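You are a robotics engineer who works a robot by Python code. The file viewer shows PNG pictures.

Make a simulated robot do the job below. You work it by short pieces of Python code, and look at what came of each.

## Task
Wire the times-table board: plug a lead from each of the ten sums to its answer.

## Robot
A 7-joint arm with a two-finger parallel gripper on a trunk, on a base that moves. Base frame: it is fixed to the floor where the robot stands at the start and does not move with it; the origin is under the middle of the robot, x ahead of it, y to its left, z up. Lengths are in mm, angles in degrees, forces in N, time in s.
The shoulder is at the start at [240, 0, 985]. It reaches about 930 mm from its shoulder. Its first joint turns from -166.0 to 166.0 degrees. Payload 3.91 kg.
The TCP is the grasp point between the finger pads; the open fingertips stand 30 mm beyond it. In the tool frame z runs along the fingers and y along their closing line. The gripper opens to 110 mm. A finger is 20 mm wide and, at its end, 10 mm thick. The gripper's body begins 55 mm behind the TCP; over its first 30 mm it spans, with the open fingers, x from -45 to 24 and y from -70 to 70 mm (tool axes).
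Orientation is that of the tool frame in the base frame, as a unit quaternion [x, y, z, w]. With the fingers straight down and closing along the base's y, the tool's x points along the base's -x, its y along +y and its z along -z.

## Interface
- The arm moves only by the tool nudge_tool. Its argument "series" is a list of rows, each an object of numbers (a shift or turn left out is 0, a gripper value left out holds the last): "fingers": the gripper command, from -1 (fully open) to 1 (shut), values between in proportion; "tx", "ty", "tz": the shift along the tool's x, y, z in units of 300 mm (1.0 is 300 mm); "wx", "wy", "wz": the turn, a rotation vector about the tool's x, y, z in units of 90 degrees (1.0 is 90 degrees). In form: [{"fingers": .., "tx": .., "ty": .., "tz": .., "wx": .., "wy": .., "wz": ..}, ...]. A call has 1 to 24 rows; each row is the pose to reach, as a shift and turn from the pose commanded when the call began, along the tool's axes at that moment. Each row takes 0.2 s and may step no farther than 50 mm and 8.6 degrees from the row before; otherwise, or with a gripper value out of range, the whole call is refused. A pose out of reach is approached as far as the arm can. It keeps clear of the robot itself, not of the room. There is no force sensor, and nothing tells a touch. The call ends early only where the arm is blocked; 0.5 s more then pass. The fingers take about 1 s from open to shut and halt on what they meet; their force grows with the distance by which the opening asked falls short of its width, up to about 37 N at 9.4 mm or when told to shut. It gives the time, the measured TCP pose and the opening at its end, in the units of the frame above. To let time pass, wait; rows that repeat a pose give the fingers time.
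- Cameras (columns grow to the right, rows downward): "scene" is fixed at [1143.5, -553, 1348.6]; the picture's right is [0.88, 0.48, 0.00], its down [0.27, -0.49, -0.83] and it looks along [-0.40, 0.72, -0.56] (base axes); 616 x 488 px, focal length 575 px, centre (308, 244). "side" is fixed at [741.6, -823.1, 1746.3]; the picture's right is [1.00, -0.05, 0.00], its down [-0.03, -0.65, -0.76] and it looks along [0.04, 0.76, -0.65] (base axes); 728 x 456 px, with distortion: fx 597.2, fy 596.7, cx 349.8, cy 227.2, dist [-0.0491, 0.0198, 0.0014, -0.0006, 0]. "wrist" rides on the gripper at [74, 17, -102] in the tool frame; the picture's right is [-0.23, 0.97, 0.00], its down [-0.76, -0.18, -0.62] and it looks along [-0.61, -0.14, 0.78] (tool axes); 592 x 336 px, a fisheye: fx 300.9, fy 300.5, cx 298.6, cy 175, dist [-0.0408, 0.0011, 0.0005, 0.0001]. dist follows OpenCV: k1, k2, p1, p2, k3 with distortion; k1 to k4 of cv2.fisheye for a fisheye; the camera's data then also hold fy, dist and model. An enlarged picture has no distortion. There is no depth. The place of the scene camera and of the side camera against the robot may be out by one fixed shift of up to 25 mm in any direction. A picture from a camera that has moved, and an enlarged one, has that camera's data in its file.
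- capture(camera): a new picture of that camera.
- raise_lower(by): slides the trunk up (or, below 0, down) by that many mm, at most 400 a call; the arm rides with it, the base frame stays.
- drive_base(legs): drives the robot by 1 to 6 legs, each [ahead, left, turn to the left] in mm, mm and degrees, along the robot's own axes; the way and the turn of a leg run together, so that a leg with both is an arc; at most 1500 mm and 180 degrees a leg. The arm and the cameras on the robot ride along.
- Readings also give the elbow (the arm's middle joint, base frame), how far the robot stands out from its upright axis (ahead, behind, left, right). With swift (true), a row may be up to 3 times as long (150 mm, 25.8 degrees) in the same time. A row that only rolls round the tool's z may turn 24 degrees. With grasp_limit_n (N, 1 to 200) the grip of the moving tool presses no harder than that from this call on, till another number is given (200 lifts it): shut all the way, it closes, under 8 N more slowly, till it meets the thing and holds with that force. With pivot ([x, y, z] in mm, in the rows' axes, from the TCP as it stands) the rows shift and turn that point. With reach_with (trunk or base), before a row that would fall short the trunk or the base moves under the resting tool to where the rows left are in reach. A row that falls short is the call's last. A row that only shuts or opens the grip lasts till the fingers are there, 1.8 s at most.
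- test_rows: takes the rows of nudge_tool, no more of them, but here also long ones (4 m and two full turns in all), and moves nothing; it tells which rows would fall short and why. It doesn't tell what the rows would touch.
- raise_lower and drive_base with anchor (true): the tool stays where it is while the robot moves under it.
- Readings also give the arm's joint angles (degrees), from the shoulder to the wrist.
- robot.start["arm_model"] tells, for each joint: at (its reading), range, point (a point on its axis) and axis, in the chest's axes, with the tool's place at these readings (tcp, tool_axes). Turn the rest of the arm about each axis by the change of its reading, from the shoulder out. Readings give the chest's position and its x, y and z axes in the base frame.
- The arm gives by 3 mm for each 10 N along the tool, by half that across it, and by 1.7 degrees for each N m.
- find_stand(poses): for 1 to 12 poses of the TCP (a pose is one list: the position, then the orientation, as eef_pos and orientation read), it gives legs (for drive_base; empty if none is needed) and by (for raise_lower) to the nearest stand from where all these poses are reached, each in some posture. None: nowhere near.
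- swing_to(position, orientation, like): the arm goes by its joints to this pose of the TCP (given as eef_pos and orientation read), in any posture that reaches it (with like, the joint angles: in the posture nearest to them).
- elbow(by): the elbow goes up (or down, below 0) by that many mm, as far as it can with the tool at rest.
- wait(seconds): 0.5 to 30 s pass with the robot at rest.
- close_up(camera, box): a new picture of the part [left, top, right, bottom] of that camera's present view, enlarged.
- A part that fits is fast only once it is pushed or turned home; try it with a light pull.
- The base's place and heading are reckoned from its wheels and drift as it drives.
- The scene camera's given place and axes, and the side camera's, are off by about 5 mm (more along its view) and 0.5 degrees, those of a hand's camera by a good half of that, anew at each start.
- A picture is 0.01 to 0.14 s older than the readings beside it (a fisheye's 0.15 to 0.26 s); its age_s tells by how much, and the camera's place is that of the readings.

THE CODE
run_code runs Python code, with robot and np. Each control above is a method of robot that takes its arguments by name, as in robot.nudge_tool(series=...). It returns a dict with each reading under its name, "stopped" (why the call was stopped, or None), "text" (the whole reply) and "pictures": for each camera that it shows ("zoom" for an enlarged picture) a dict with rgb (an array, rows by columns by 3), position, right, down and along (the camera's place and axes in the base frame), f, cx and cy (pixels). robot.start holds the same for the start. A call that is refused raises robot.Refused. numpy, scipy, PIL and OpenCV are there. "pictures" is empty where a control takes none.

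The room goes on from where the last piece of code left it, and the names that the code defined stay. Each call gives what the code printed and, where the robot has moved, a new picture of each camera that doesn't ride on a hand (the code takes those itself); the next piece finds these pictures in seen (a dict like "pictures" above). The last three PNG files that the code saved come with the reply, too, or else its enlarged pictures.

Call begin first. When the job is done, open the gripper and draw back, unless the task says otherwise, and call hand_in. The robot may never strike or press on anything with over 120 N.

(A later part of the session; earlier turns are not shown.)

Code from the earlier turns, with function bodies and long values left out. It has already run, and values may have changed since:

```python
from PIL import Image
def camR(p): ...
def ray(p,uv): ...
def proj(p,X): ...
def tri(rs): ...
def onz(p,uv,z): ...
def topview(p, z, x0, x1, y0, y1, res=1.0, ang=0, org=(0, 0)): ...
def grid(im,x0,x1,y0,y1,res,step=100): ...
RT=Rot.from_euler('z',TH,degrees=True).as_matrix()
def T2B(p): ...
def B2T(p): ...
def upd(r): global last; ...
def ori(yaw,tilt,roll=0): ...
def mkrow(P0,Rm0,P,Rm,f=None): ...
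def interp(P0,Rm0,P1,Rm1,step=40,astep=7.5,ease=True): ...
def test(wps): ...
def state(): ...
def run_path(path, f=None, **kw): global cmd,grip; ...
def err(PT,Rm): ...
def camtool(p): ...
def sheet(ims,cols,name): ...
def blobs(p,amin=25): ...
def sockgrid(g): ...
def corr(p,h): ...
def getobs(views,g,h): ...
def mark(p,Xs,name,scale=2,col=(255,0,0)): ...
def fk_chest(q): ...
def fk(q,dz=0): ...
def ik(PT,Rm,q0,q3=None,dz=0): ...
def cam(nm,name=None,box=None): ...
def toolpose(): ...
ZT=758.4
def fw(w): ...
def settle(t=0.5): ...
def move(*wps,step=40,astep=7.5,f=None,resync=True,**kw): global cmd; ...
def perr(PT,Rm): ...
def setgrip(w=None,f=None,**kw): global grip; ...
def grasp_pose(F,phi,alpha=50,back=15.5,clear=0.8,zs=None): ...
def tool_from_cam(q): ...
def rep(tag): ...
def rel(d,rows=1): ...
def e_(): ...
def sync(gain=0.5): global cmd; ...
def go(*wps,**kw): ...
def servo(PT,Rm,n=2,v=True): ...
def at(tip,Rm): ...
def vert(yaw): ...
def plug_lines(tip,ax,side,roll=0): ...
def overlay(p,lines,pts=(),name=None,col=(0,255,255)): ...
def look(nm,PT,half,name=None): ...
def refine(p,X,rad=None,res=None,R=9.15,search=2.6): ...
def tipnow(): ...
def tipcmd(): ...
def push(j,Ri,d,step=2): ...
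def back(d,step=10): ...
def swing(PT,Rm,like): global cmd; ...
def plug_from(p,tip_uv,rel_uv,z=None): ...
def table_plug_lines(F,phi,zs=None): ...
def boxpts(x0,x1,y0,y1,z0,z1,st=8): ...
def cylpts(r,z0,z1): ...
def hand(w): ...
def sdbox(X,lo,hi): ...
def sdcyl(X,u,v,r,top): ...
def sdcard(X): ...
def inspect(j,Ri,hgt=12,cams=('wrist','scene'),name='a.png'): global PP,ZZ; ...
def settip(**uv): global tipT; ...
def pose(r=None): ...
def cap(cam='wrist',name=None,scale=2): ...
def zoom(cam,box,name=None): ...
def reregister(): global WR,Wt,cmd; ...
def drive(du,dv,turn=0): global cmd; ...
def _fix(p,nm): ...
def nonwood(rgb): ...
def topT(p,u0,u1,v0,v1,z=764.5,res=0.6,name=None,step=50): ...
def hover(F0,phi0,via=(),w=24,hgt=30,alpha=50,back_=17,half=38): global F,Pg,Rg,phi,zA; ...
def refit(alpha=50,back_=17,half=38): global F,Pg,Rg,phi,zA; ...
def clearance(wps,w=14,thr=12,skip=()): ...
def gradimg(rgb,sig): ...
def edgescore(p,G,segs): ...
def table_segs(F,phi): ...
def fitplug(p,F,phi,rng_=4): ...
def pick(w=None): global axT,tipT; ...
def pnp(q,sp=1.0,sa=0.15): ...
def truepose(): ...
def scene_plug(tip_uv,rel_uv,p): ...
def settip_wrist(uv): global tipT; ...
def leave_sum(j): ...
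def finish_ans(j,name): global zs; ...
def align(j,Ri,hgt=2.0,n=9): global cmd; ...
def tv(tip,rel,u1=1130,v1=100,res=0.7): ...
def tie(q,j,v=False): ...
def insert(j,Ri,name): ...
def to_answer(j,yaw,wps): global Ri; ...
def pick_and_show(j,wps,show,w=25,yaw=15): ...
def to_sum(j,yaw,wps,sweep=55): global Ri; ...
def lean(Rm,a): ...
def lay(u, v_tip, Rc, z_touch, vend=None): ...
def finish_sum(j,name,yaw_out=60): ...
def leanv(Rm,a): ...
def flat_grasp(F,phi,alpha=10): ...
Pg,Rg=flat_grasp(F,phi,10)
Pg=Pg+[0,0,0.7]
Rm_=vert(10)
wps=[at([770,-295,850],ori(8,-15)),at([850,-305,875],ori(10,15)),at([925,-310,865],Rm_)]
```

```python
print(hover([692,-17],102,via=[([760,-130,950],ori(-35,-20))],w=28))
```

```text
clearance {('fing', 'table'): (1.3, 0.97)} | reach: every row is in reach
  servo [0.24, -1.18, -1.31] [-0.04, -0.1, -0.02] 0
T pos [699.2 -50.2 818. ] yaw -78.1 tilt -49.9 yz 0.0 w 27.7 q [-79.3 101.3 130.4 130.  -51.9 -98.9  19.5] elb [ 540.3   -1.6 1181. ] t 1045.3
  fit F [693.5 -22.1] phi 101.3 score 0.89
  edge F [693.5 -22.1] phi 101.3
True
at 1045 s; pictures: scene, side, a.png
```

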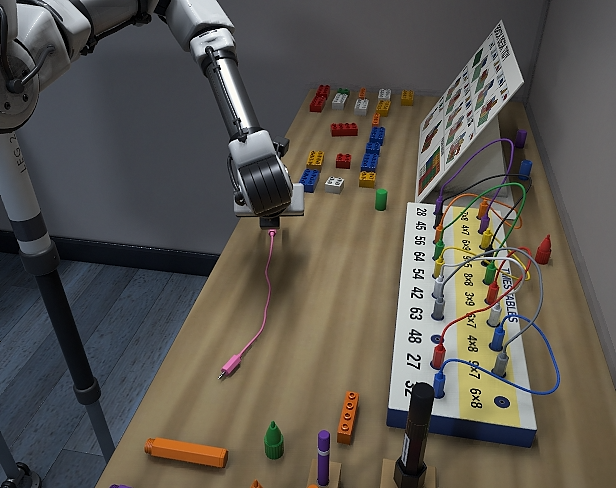

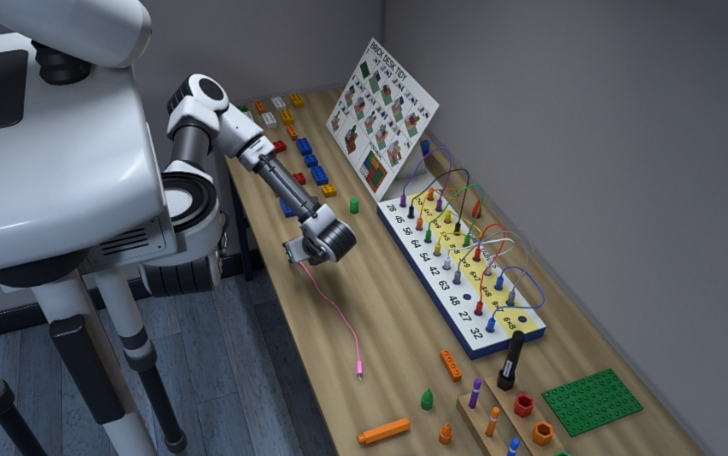

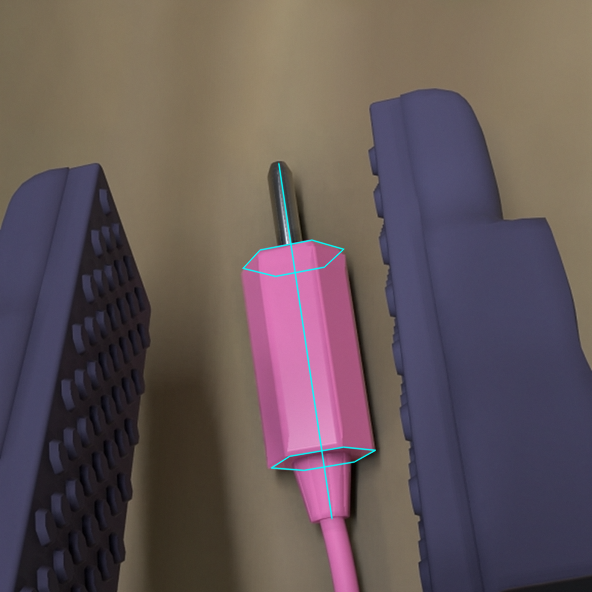

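```python
go((Pg+[0,0,20],Rg),step=8); settle(); sync(0.5); pick(25); Image.open('a.png').save('c.png')
to_answer(7,-25,[at([705,-35,830],ori(-78,-30)),at([790,-60,845],ori(-62,5)),at([880,-80,850],vert(-40)),at([910,-210,860],vert(-28))])
```

```text
picked w 13.0 pose err [0.1 0.7 1. ] 0 shift -0.8 tipT [12.4  0.7 49.9] ax [0.643, 0.0, 0.766]
  clearance {('fing', 'board'): (2.7, 0.98), ('fing', 'plug6'): (14.4, 0.98)} | reach: every row is in reach
T pos [ 968.9 -297.9  855. ] yaw -25.0 tilt 39.5 yz -0.2 w 13.0 q [-75.6  77.  100.5 117.4 -58.6 -49.8 -24.5] elb [ 570.2  -12.2 1045.2] t 1061.3
   wrist pred tip [290.1, 236.5] px/mm 8.7
   scene pred tip [301.6, 305.6] px/mm 7.3
  pred tip rel [-0.03, -0.08, 15.04] 5
at 1061 s; pictures: scene, side, c.png, a.png, b.png
```

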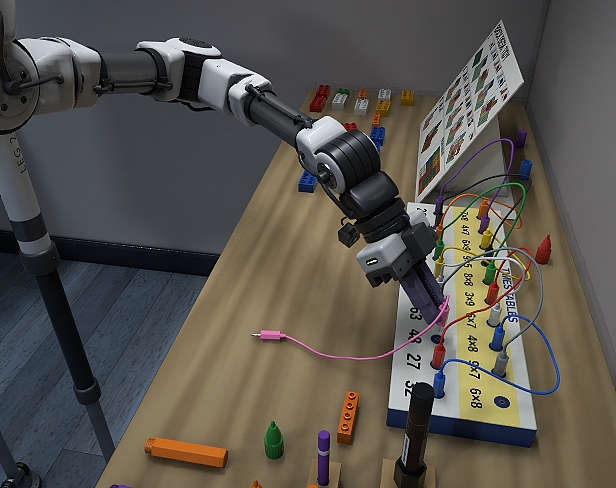

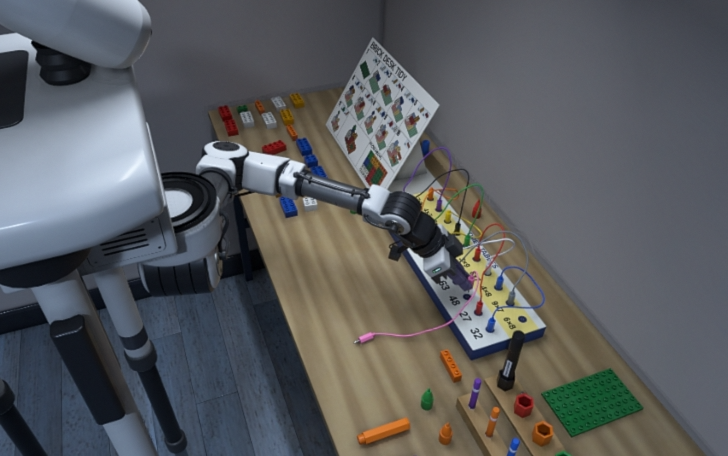

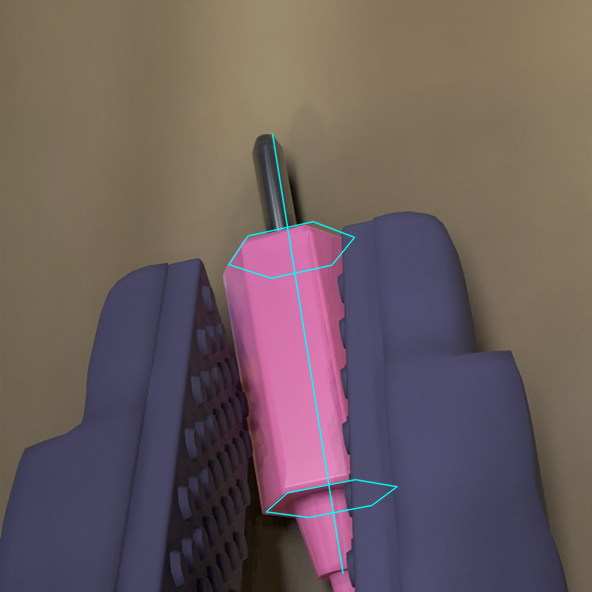

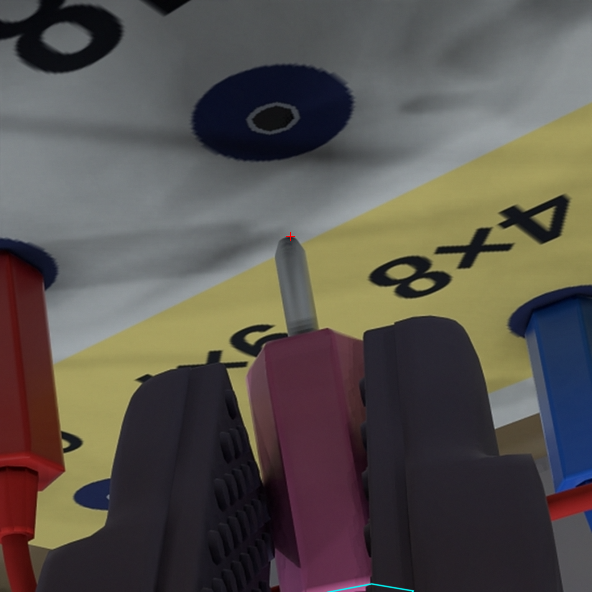

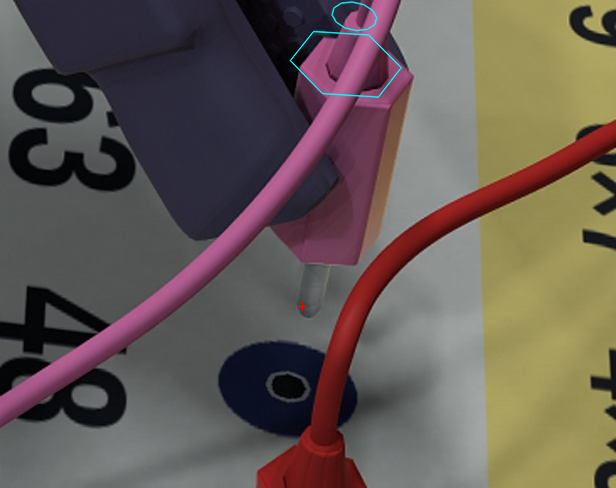

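```python
settip(wrist=(290,239),scene=(310,313))
finish_ans(7,'pink')
```

```text
tipT [12.4  0.6 49.9] -> [11.7  0.4 51.1] [0.02, 0.02]
  align [0.68, 0.31, 1.0] 6
  align [0.8, 0.3, -0.03] 6
  align [-0.38, 0.17, -0.01] 6
  push 3.5 tip [0.24, 0.16, -3.15] lag 0.4 6 w 13.0
  push 7.5 tip [0.26, 0.14, -6.98] lag 0.5 6 w 13.0
  push 12 tip [0.13, 0.13, -8.32] lag 3.7 5 w 13.0
  push 16 tip [0.43, 0.1, -12.15] lag 3.8 6 w 13.0
  push 18.5 tip [0.34, 0.09, -13.53] lag 5.0 5 w 13.0
  push 20 tip [0.52, 0.03, -13.93] lag 6.1 5 w 13.0
  push 21.5 tip [0.37, 0.05, -13.89] lag 7.6 5 w 13.0
  push 15 tip [0.38, 0.04, -13.94] lag 1.1 5 w 12.9
  push 12.1 tip [0.32, 0.06, -13.86] lag -1.8 5 w 12.9
  pull moved 0.03
seated True
T pos [ 829.3 -254.6  962.6] yaw 10.0 tilt 9.7 yz 0.1 w 23.7 q [-80.2  96.2  86.6 131.1 -88.3 -83.9 -61.9] elb [ 544.4   -0.  1172. ] t 1082.2
at 1082 s; pictures: scene, side, a.png, b.png
```

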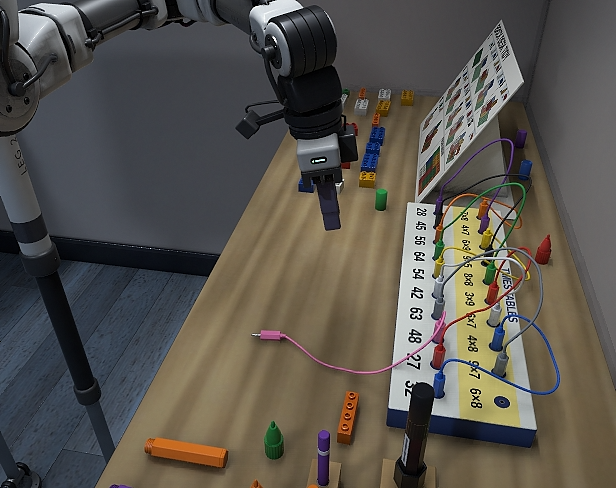

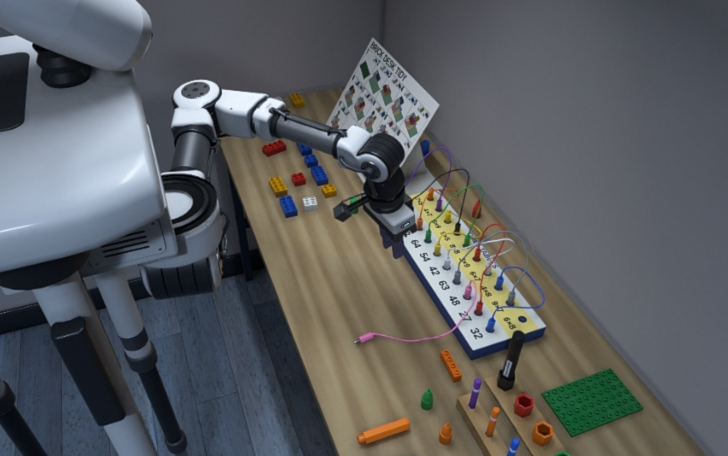

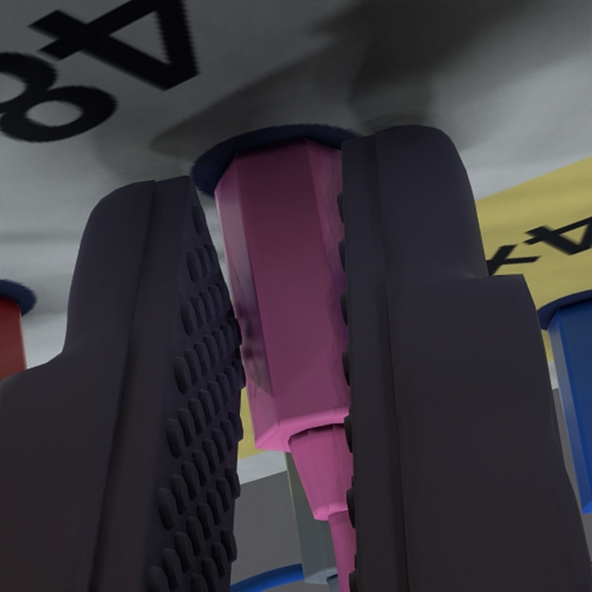

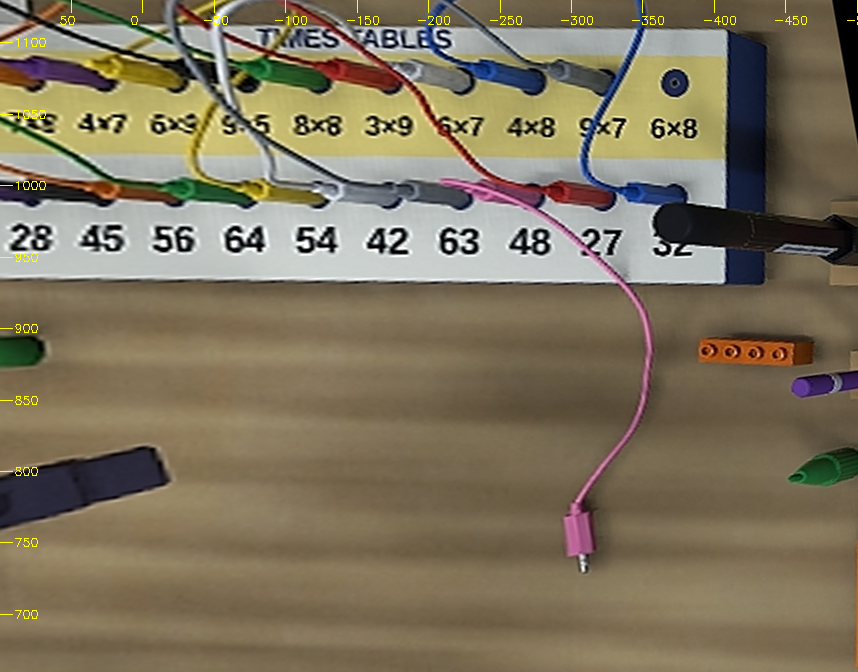

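```python
F0,ph0=tv((585,573),(577,502))
Pg_,Rg_=grasp_pose(np.array([*F0,ZT+6.1]),ph0,50,back=17)
H=hand(26)
for hn,pts in H.items():
    X=(pts@Rg_.T+T2B(Pg_))@RT
    m=X[:,0]>930
    print(hn,pts.min(0),pts.max(0),'| T range',X.min(0).round(),X.max(0).round(), 'minz over board',X[m,2].min().round() if m.any() else None, 'minz u>975', X[X[:,0]>975,2].min().round() if (X[:,0]>975).any() else None)
clearance([([790,-290,930],ori(8,-25)),(Pg_+[0,0,65],Rg_),(Pg_,Rg_)],w=26,thr=60)
```

```text
tv [ 742.8 -307.9] -173.6 50.0
fing [-11. -28. -55.] [10. 28. 31.] | T range [ 746. -333.  760.] [ 829. -271.  830.] minz over board None minz u>975 None
body [ -24.  -60. -100.] [ 24.  60. -55.] | T range [ 797. -361.  804.] [ 875. -234.  870.] minz over board None minz u>975 None
box [ -45.  -25. -108.] [-24.  25. -55.] | T range [ 831. -323.  788.] [ 891. -267.  838.] minz over board None minz u>975 None
wrist [ -55.  -55. -250.] [  55.   55. -105.] | T range [ 831. -344.  824.] [1003. -228.  990.] minz over board 854.0 minz u>975 887.0
cam [  40.    3. -135.] [ 98.  35. -96.] | T range [ 783. -300.  892.] [ 854. -264.  945.] minz over board None minz u>975 None
  clearance {('fing', 'table'): (1.3, 0.95), ('box', 'table'): (29.8, 0.95), ('body', 'table'): (45.9, 0.95), ('body', 'obrick'): (50.1, 0.95), ('box', 'board'): (49.2, 0.95), ('wrist', 'plug6'): (48.5, 0.95), ('wrist', 'plug7'): (45.4, 0.95), ('wrist', 'board'): (53.9, 0.95)} | reach: every row is in reach
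at 1082 s; pictures: scene, side
```

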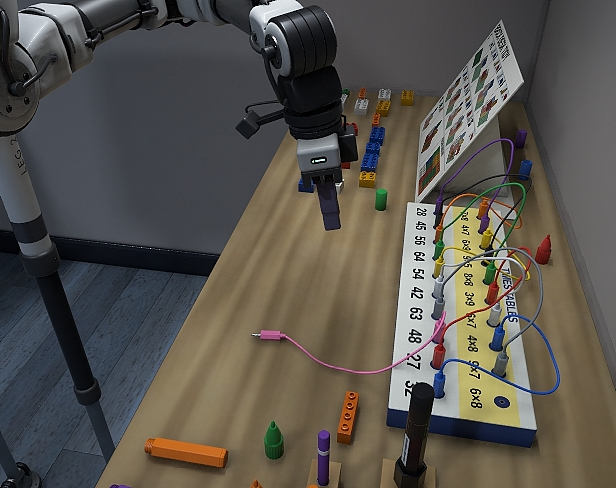

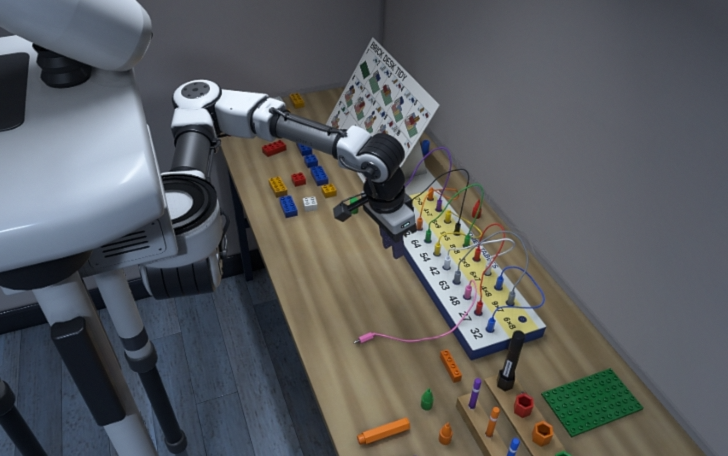

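```python
print(hover(F0,ph0,via=[([790,-290,930],ori(8,-25))],w=28))
look('scene',[900,-300,860],180,'b.png')
```

```text
clearance {('fing', 'table'): (1.3, 0.95)} | reach: every row is in reach
  servo [-2.52, -0.97, -2.38] [0.13, 0.09, -0.05] 0
T pos [ 778.2 -304.3  816.7] yaw 6.4 tilt -50.1 yz 0.1 w 27.9 q [ -54.6   87.5  114.1   98.7 -121.5 -100.   -47.7] elb [ 679.1  -75.4 1097.7] t 1086.4
  fit F [ 741.5 -310. ] phi -172.8 score 0.91
  edge F [ 741.5 -310. ] phi -172.8
True
at 1086 s; pictures: scene, side, a.png, b.png
```

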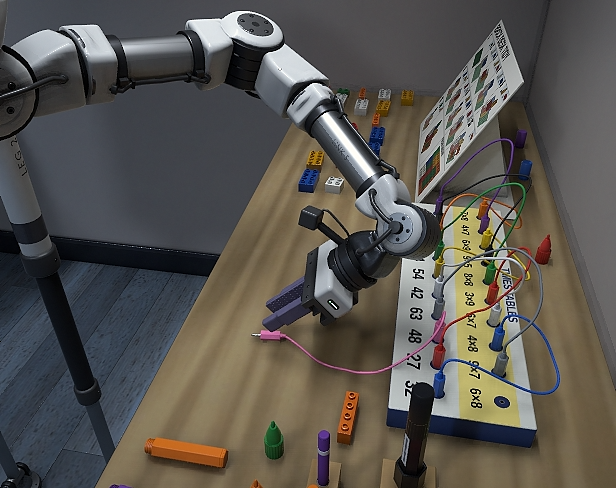

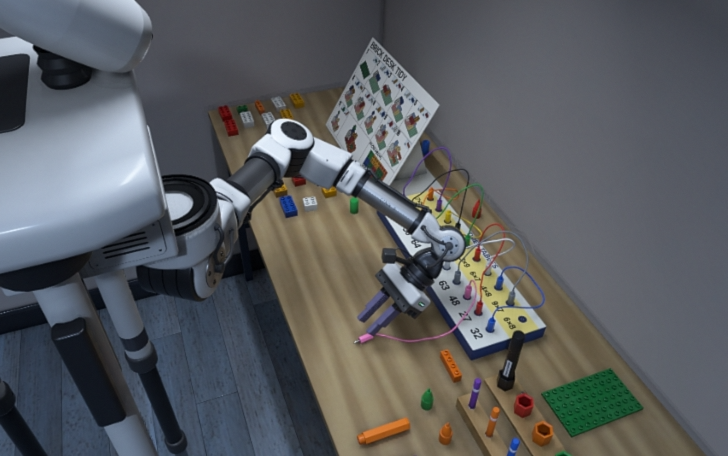

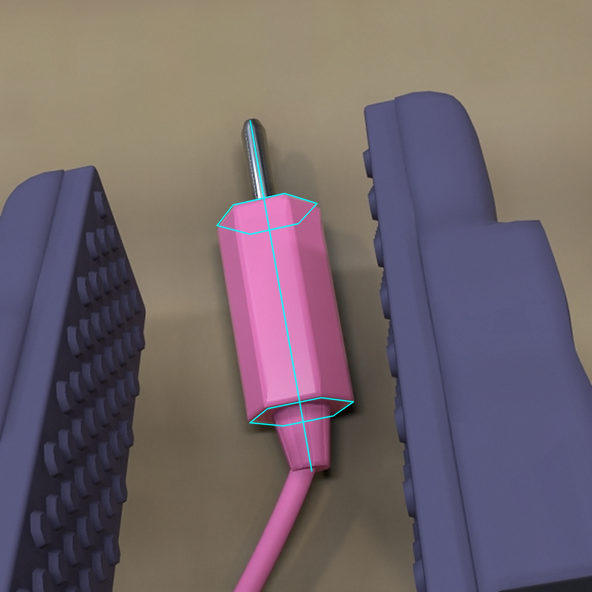

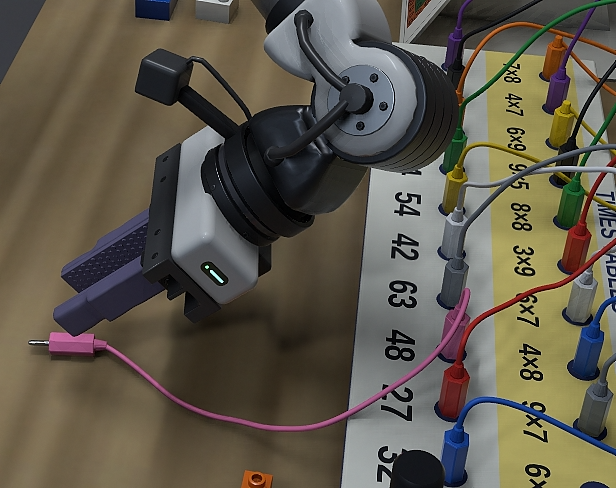

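```python
pick_and_show(7,[at([745,-312,830],ori(8,-30)),at([790,-315,855],ori(8,-10)),at([860,-320,875],ori(10,15))],[925,-320,865],yaw=10)
```

```text
picked w 12.8 pose err [-0.3 -0.  -0.5] 0 shift -0.6 tipT [13.8  0.6 49.4] ax [0.641, -0.005, 0.767]
  clearance {} | reach: every row is in reach
T pos [ 905.  -326.1  911.3] yaw 9.8 tilt 39.9 yz -0.4 w 12.8 q [-65.4 101.2 105.9 136.3 -43.8 -68.7 -95.2] elb [ 625.5  -37.9 1187.9] t 1097.7
   wrist pred tip [288.9, 236.1] px/mm 8.7
   scene pred tip [307.0, 302.7] px/mm 7.3
  pred tip rel [-63.78, -16.18, 70.7] 4
at 1098 s; pictures: scene, side, c.png, a.png, b.png
```

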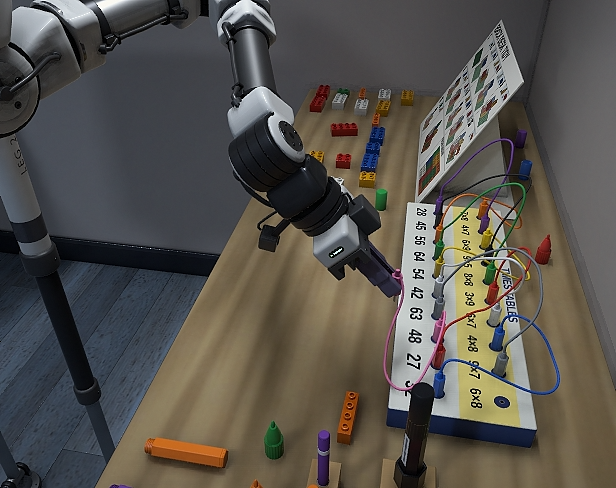

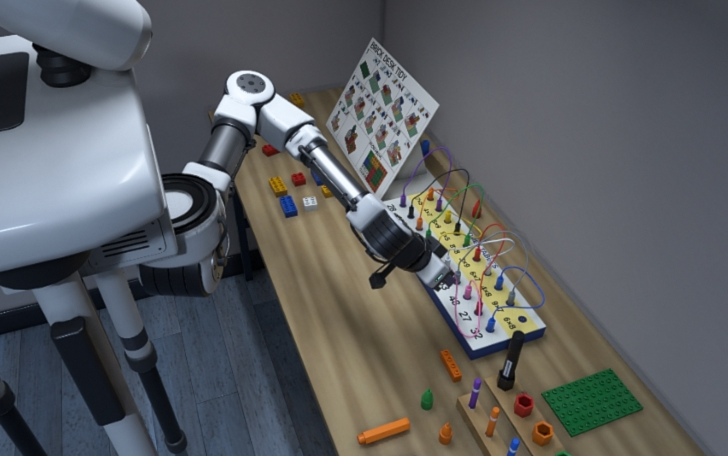

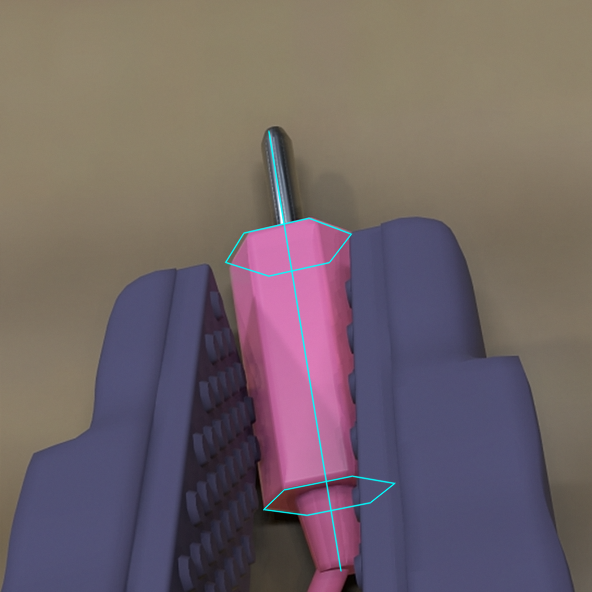

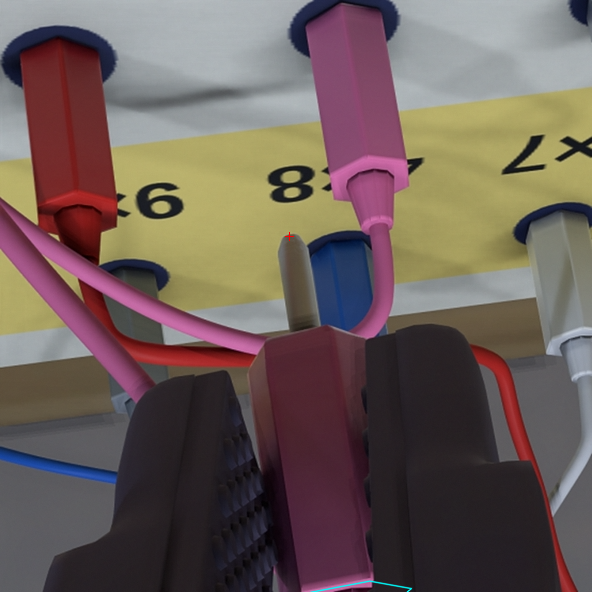

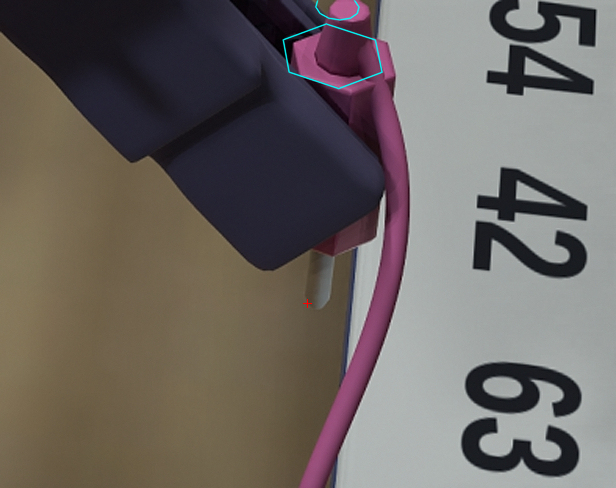

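```python
settip(wrist=(291,236),scene=(316,304))
wps=[at([850,-335,860],ori(10,10)),at([770,-340,835],ori(8,-20)),at([703,-335,820],ori(5,-30))]
if clearance(wps,thr=15):
    go(*wps,step=20,astep=6); settle(); state()
look('scene',[850,-335,820],170,'a.png'); cam('wrist','c.png')
```

```text
tipT [13.8  0.6 49.4] -> [13.2  0.8 50.5] [0.13, 0.13]
  clearance {} | reach: every row is in reach
T pos [ 739.8 -334.7  854.2] yaw 5.3 tilt -30.1 yz 0.2 w 12.8 q [ -62.1   96.   108.3  122.6 -112.4  -85.4  -60. ] elb [ 646.4  -44.5 1154. ] t 1101.6
at 1102 s; pictures: scene, side, a.png, c.png
```

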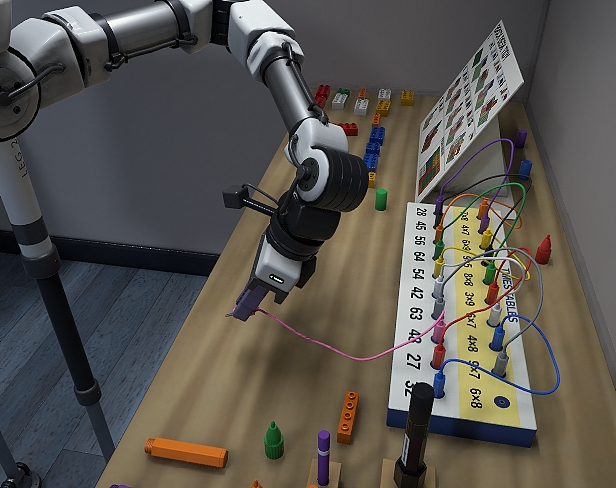

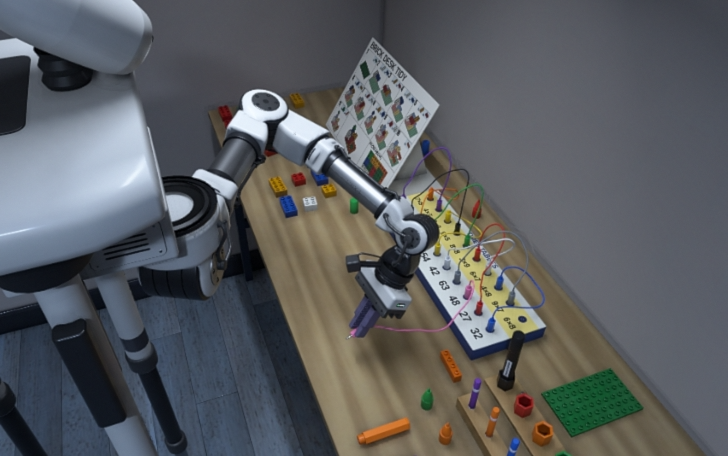

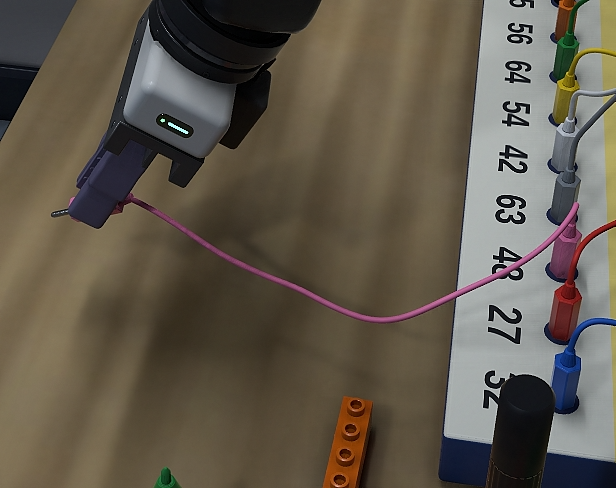

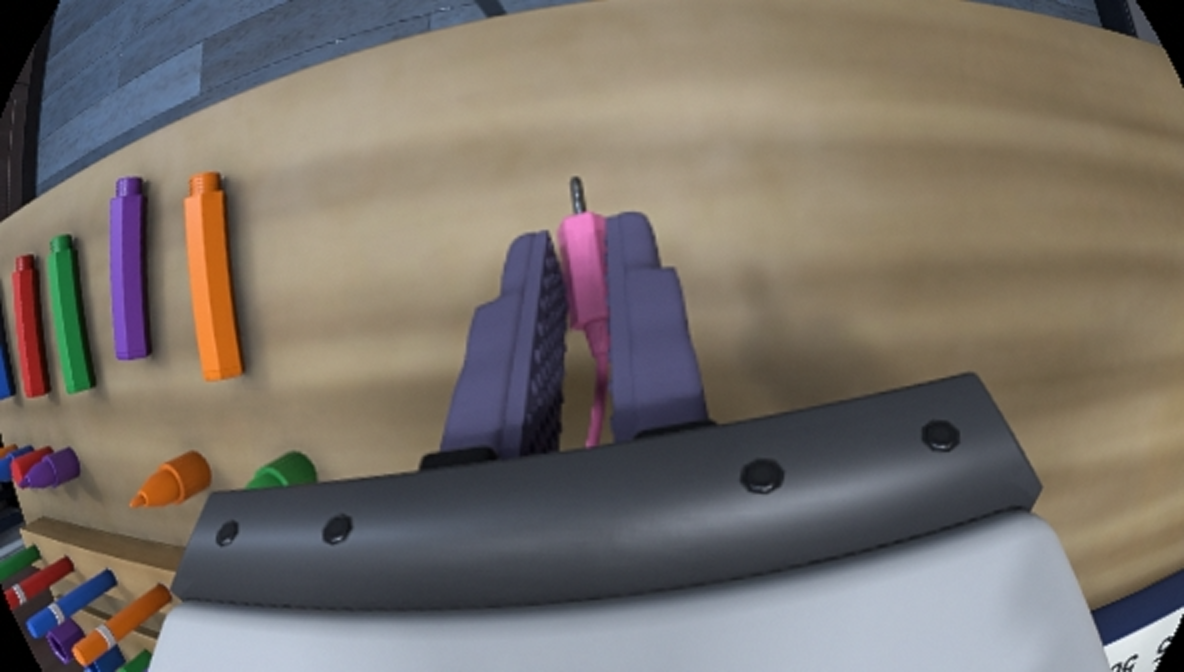

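```python
wps=[at([692,-335,800],ori(0,-48))]
if clearance(wps,thr=25):
    go(*wps,step=15,astep=5); settle(); state()
look('scene',[850,-335,820],170,'a.png'); look('scene',[760,-335,800],70,'b.png')
```

```text
clearance {} | reach: every row is in reach
T pos [ 738.8 -337.9  823.6] yaw 0.4 tilt -48.0 yz 0.0 w 12.8 q [ -53.9   89.1  114.3  109.3 -119.8  -96.4  -51.9] elb [ 687.5  -72.1 1107.5] t 1103.3
at 1103 s; pictures: scene, side, a.png, b.png
```

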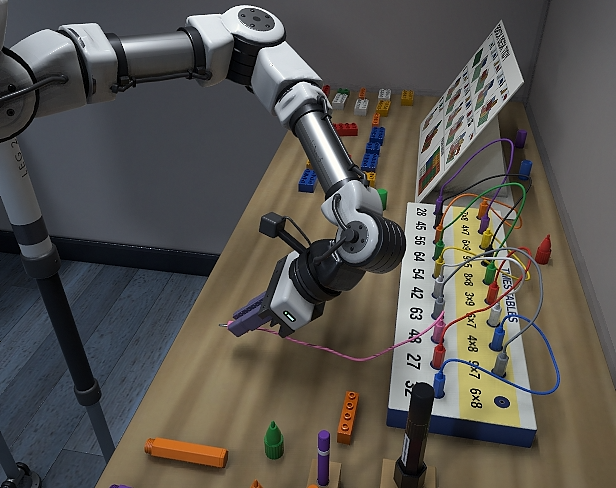

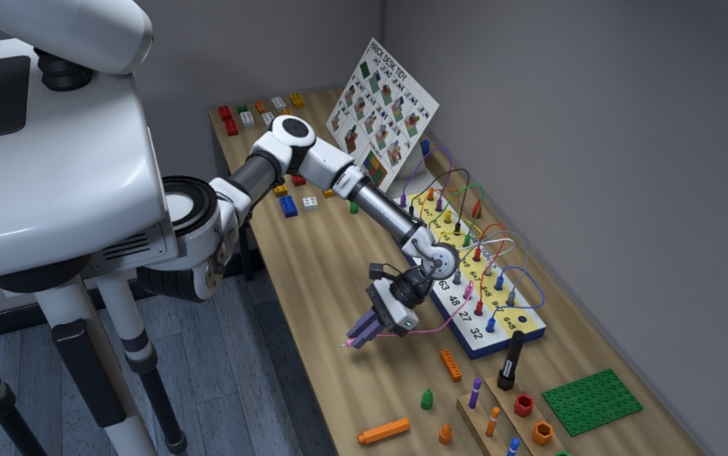

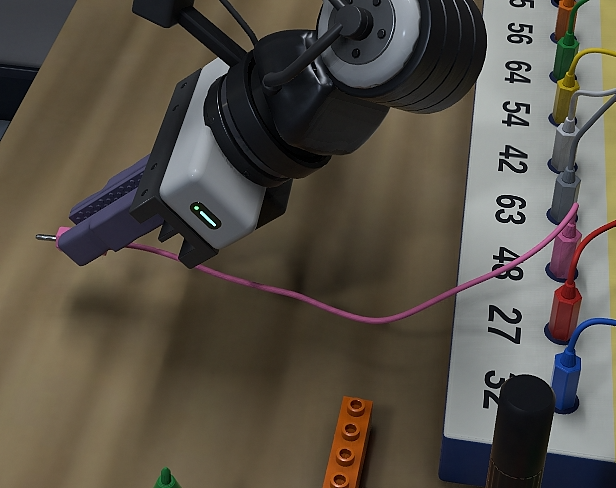

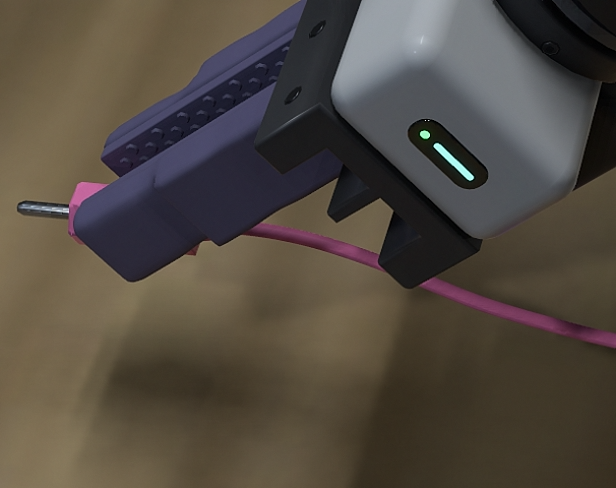

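```python
Rm_=vert(15)
wps=[at([705,-342,822],ori(10,-32)),at([770,-355,850],ori(18,-15)),at([850,-362,875],ori(18,15)),at([925,-360,870],Rm_)]
if clearance(wps,thr=25):
    go(*wps[:2],step=15,astep=4); settle(); look('scene',[880,-335,850],170,'d.png')
    go(wps[2],step=15,astep=4); settle(); look('scene',[900,-335,860],170,'e.png')
    go(wps[3],step=15,astep=4); settle(); sync(0.8); state(); inspect(7,Rm_)
    look('scene',[960,-345,860],150,'f.png')
    Image.fromarray(np.hstack([np.array(Image.open(n).convert('RGB')) for n in ('d.png','e.png','f.png')])).save('c.png')
```

```text
clearance {} | reach: every row is in reach
T pos [ 904.8 -368.8  917.4] yaw 15.2 tilt 39.6 yz 0.1 w 12.8 q [ -54.4  106.4  106.4  135.1  -49.2  -74.8 -107.8] elb [ 679.4  -85.6 1216.4] t 1111.1
   wrist pred tip [288.8, 236.9] px/mm 8.6
   scene pred tip [306.4, 302.2] px/mm 7.3
  pred tip rel [-63.69, -55.99, 74.96] 4
at 1111 s; pictures: scene, side, b.png, f.png, c.png
```

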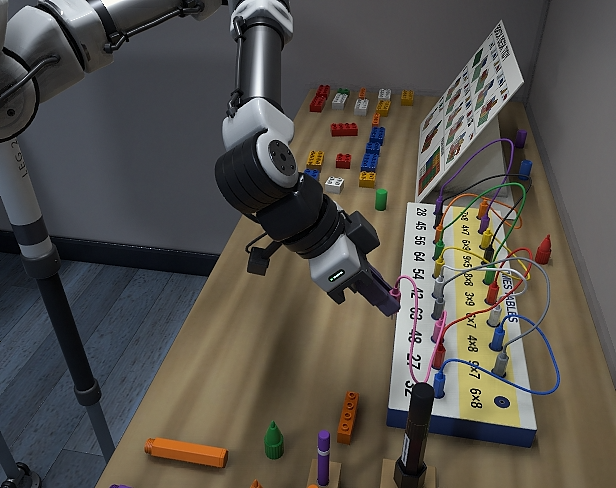

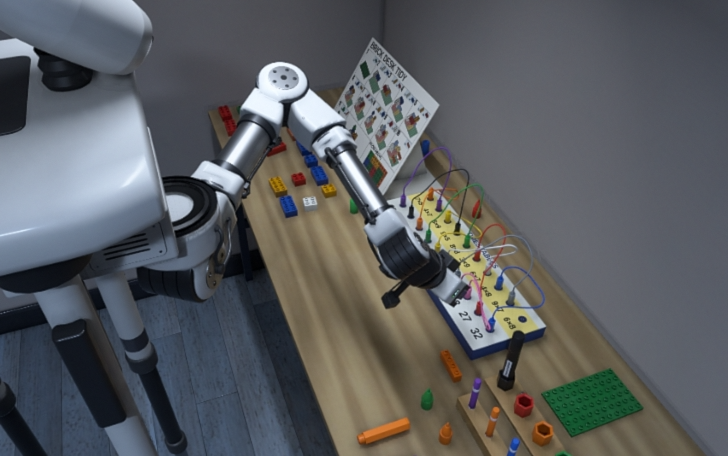

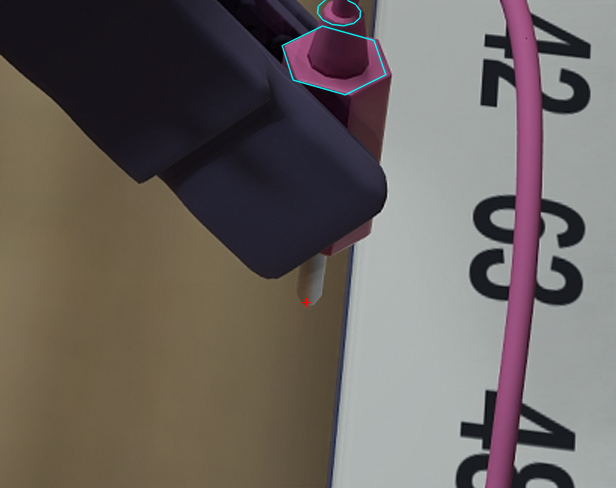

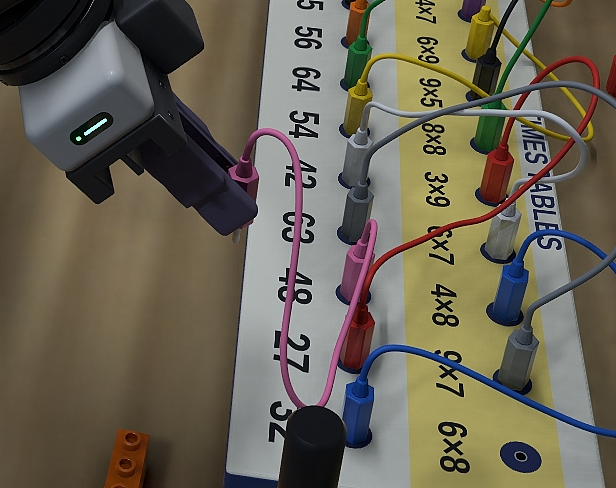

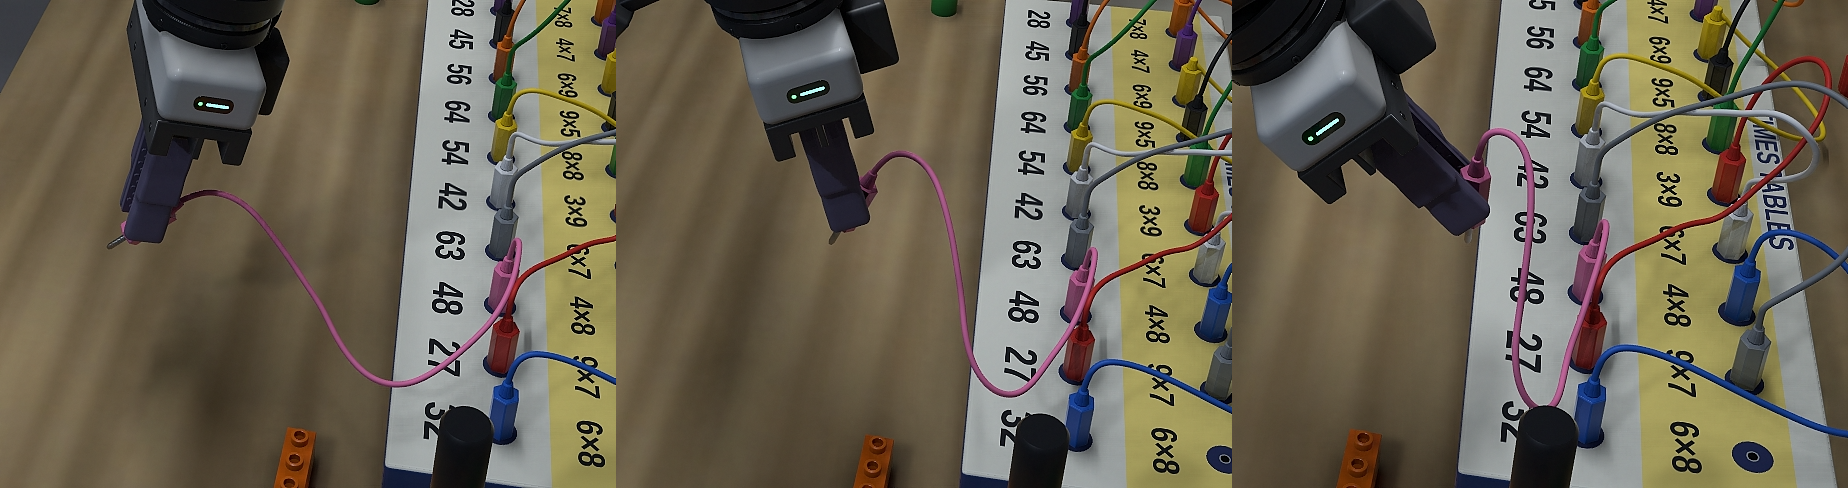

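```python
settip(wrist=(290,236),scene=(308.5,302))
wps=[at([945,-345,960],vert(22)),at([985,-335,1005],vert(40)),at([1040,-350,1000],vert(70))]
if clearance(wps+[at([1066,-395,960],vert(90))],thr=25):
    go(*wps[:2],step=18,astep=5); settle(); look('scene',[1000,-345,920],170,'a.png')
    go(wps[2],step=18,astep=5); settle(); sync(0.8); state(); look('side',[1010,-340,900],170,'b.png'); cam('wrist','c.png')
```

```text
tipT [13.2  0.8 50.5] -> [13.1  0.9 50.9] [0.05, 0.05]
  clearance {} | reach: every row is in reach
T pos [1032.6 -372.5 1046.9] yaw 69.7 tilt 40.1 yz 0.3 w 12.8 q [ -28.8  106.7   96.2   87.8  -74.3 -108.7 -123.1] elb [ 768.7 -214.2 1228.5] t 1116.2
at 1116 s; pictures: scene, side, a.png, b.png, c.png
```

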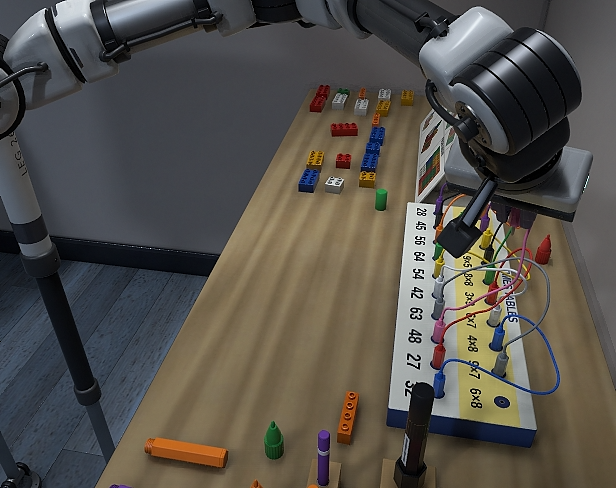

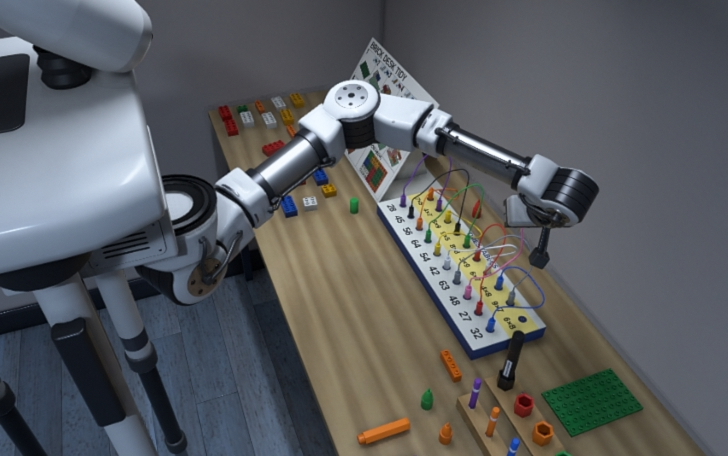

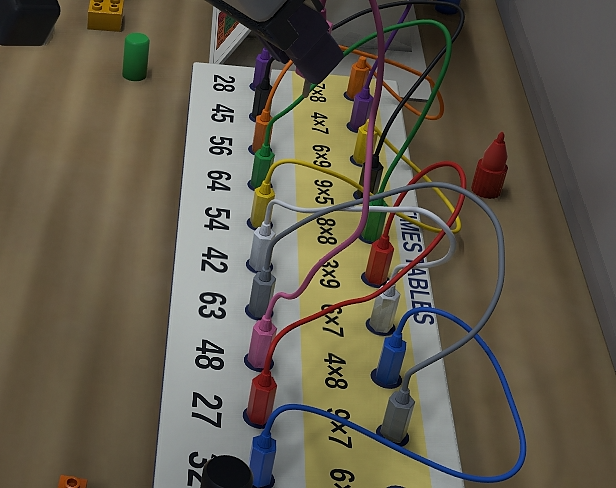

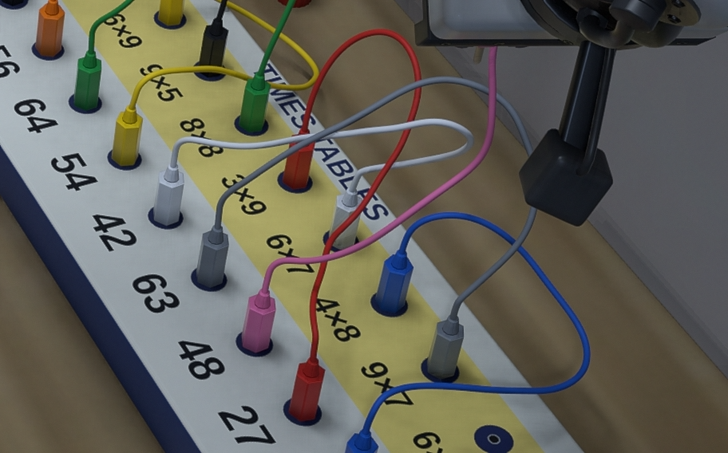

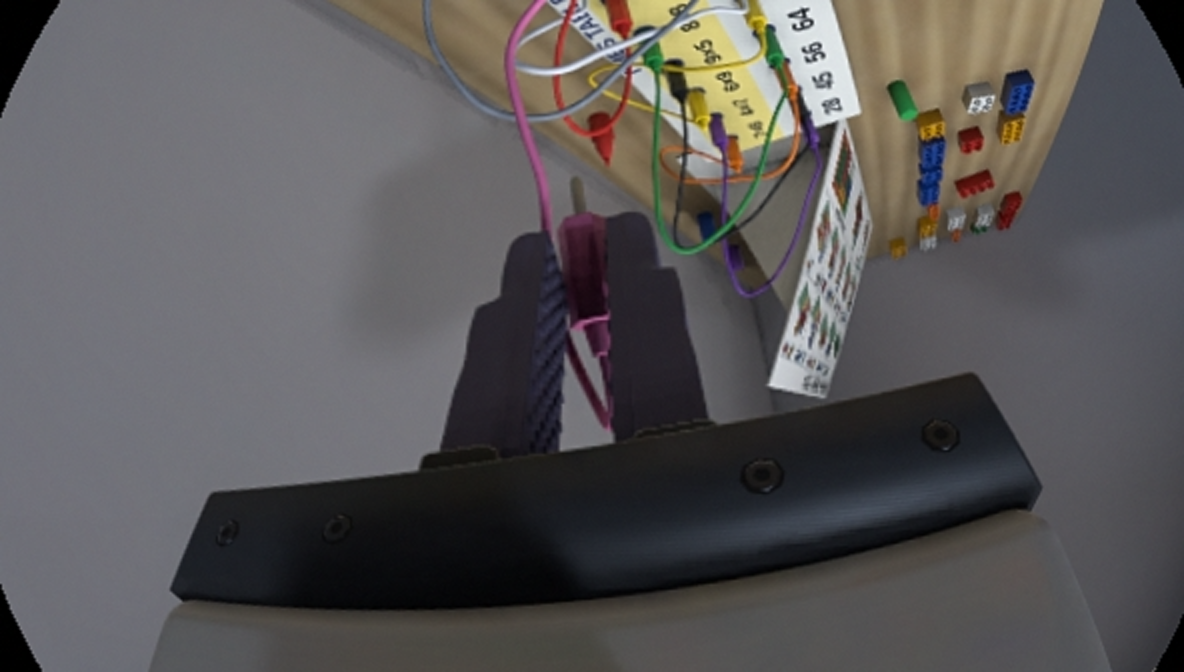

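```python
to_sum(19,92,[at([1066,-400,955],vert(92)),at([1066,-435,890],vert(92))],sweep=40)
```

```text
clearance {('fing', 'board'): (3.2, 0.96)} | reach: every row is in reach
T pos [1065.3 -421.7  846.8] yaw 91.9 tilt 40.0 yz -0.0 w 12.8 q [  -7.9   90.7  113.9   56.5  -78.3 -101.4 -139.9] elb [ 804.8 -330.7 1112.8] t 1122.6
   wrist pred tip [291.1, 239.0] px/mm 8.7
  pred tip rel [0.39, 0.91, 5.02] 3
at 1123 s; pictures: scene, side, b.png, a.png, c.png
```

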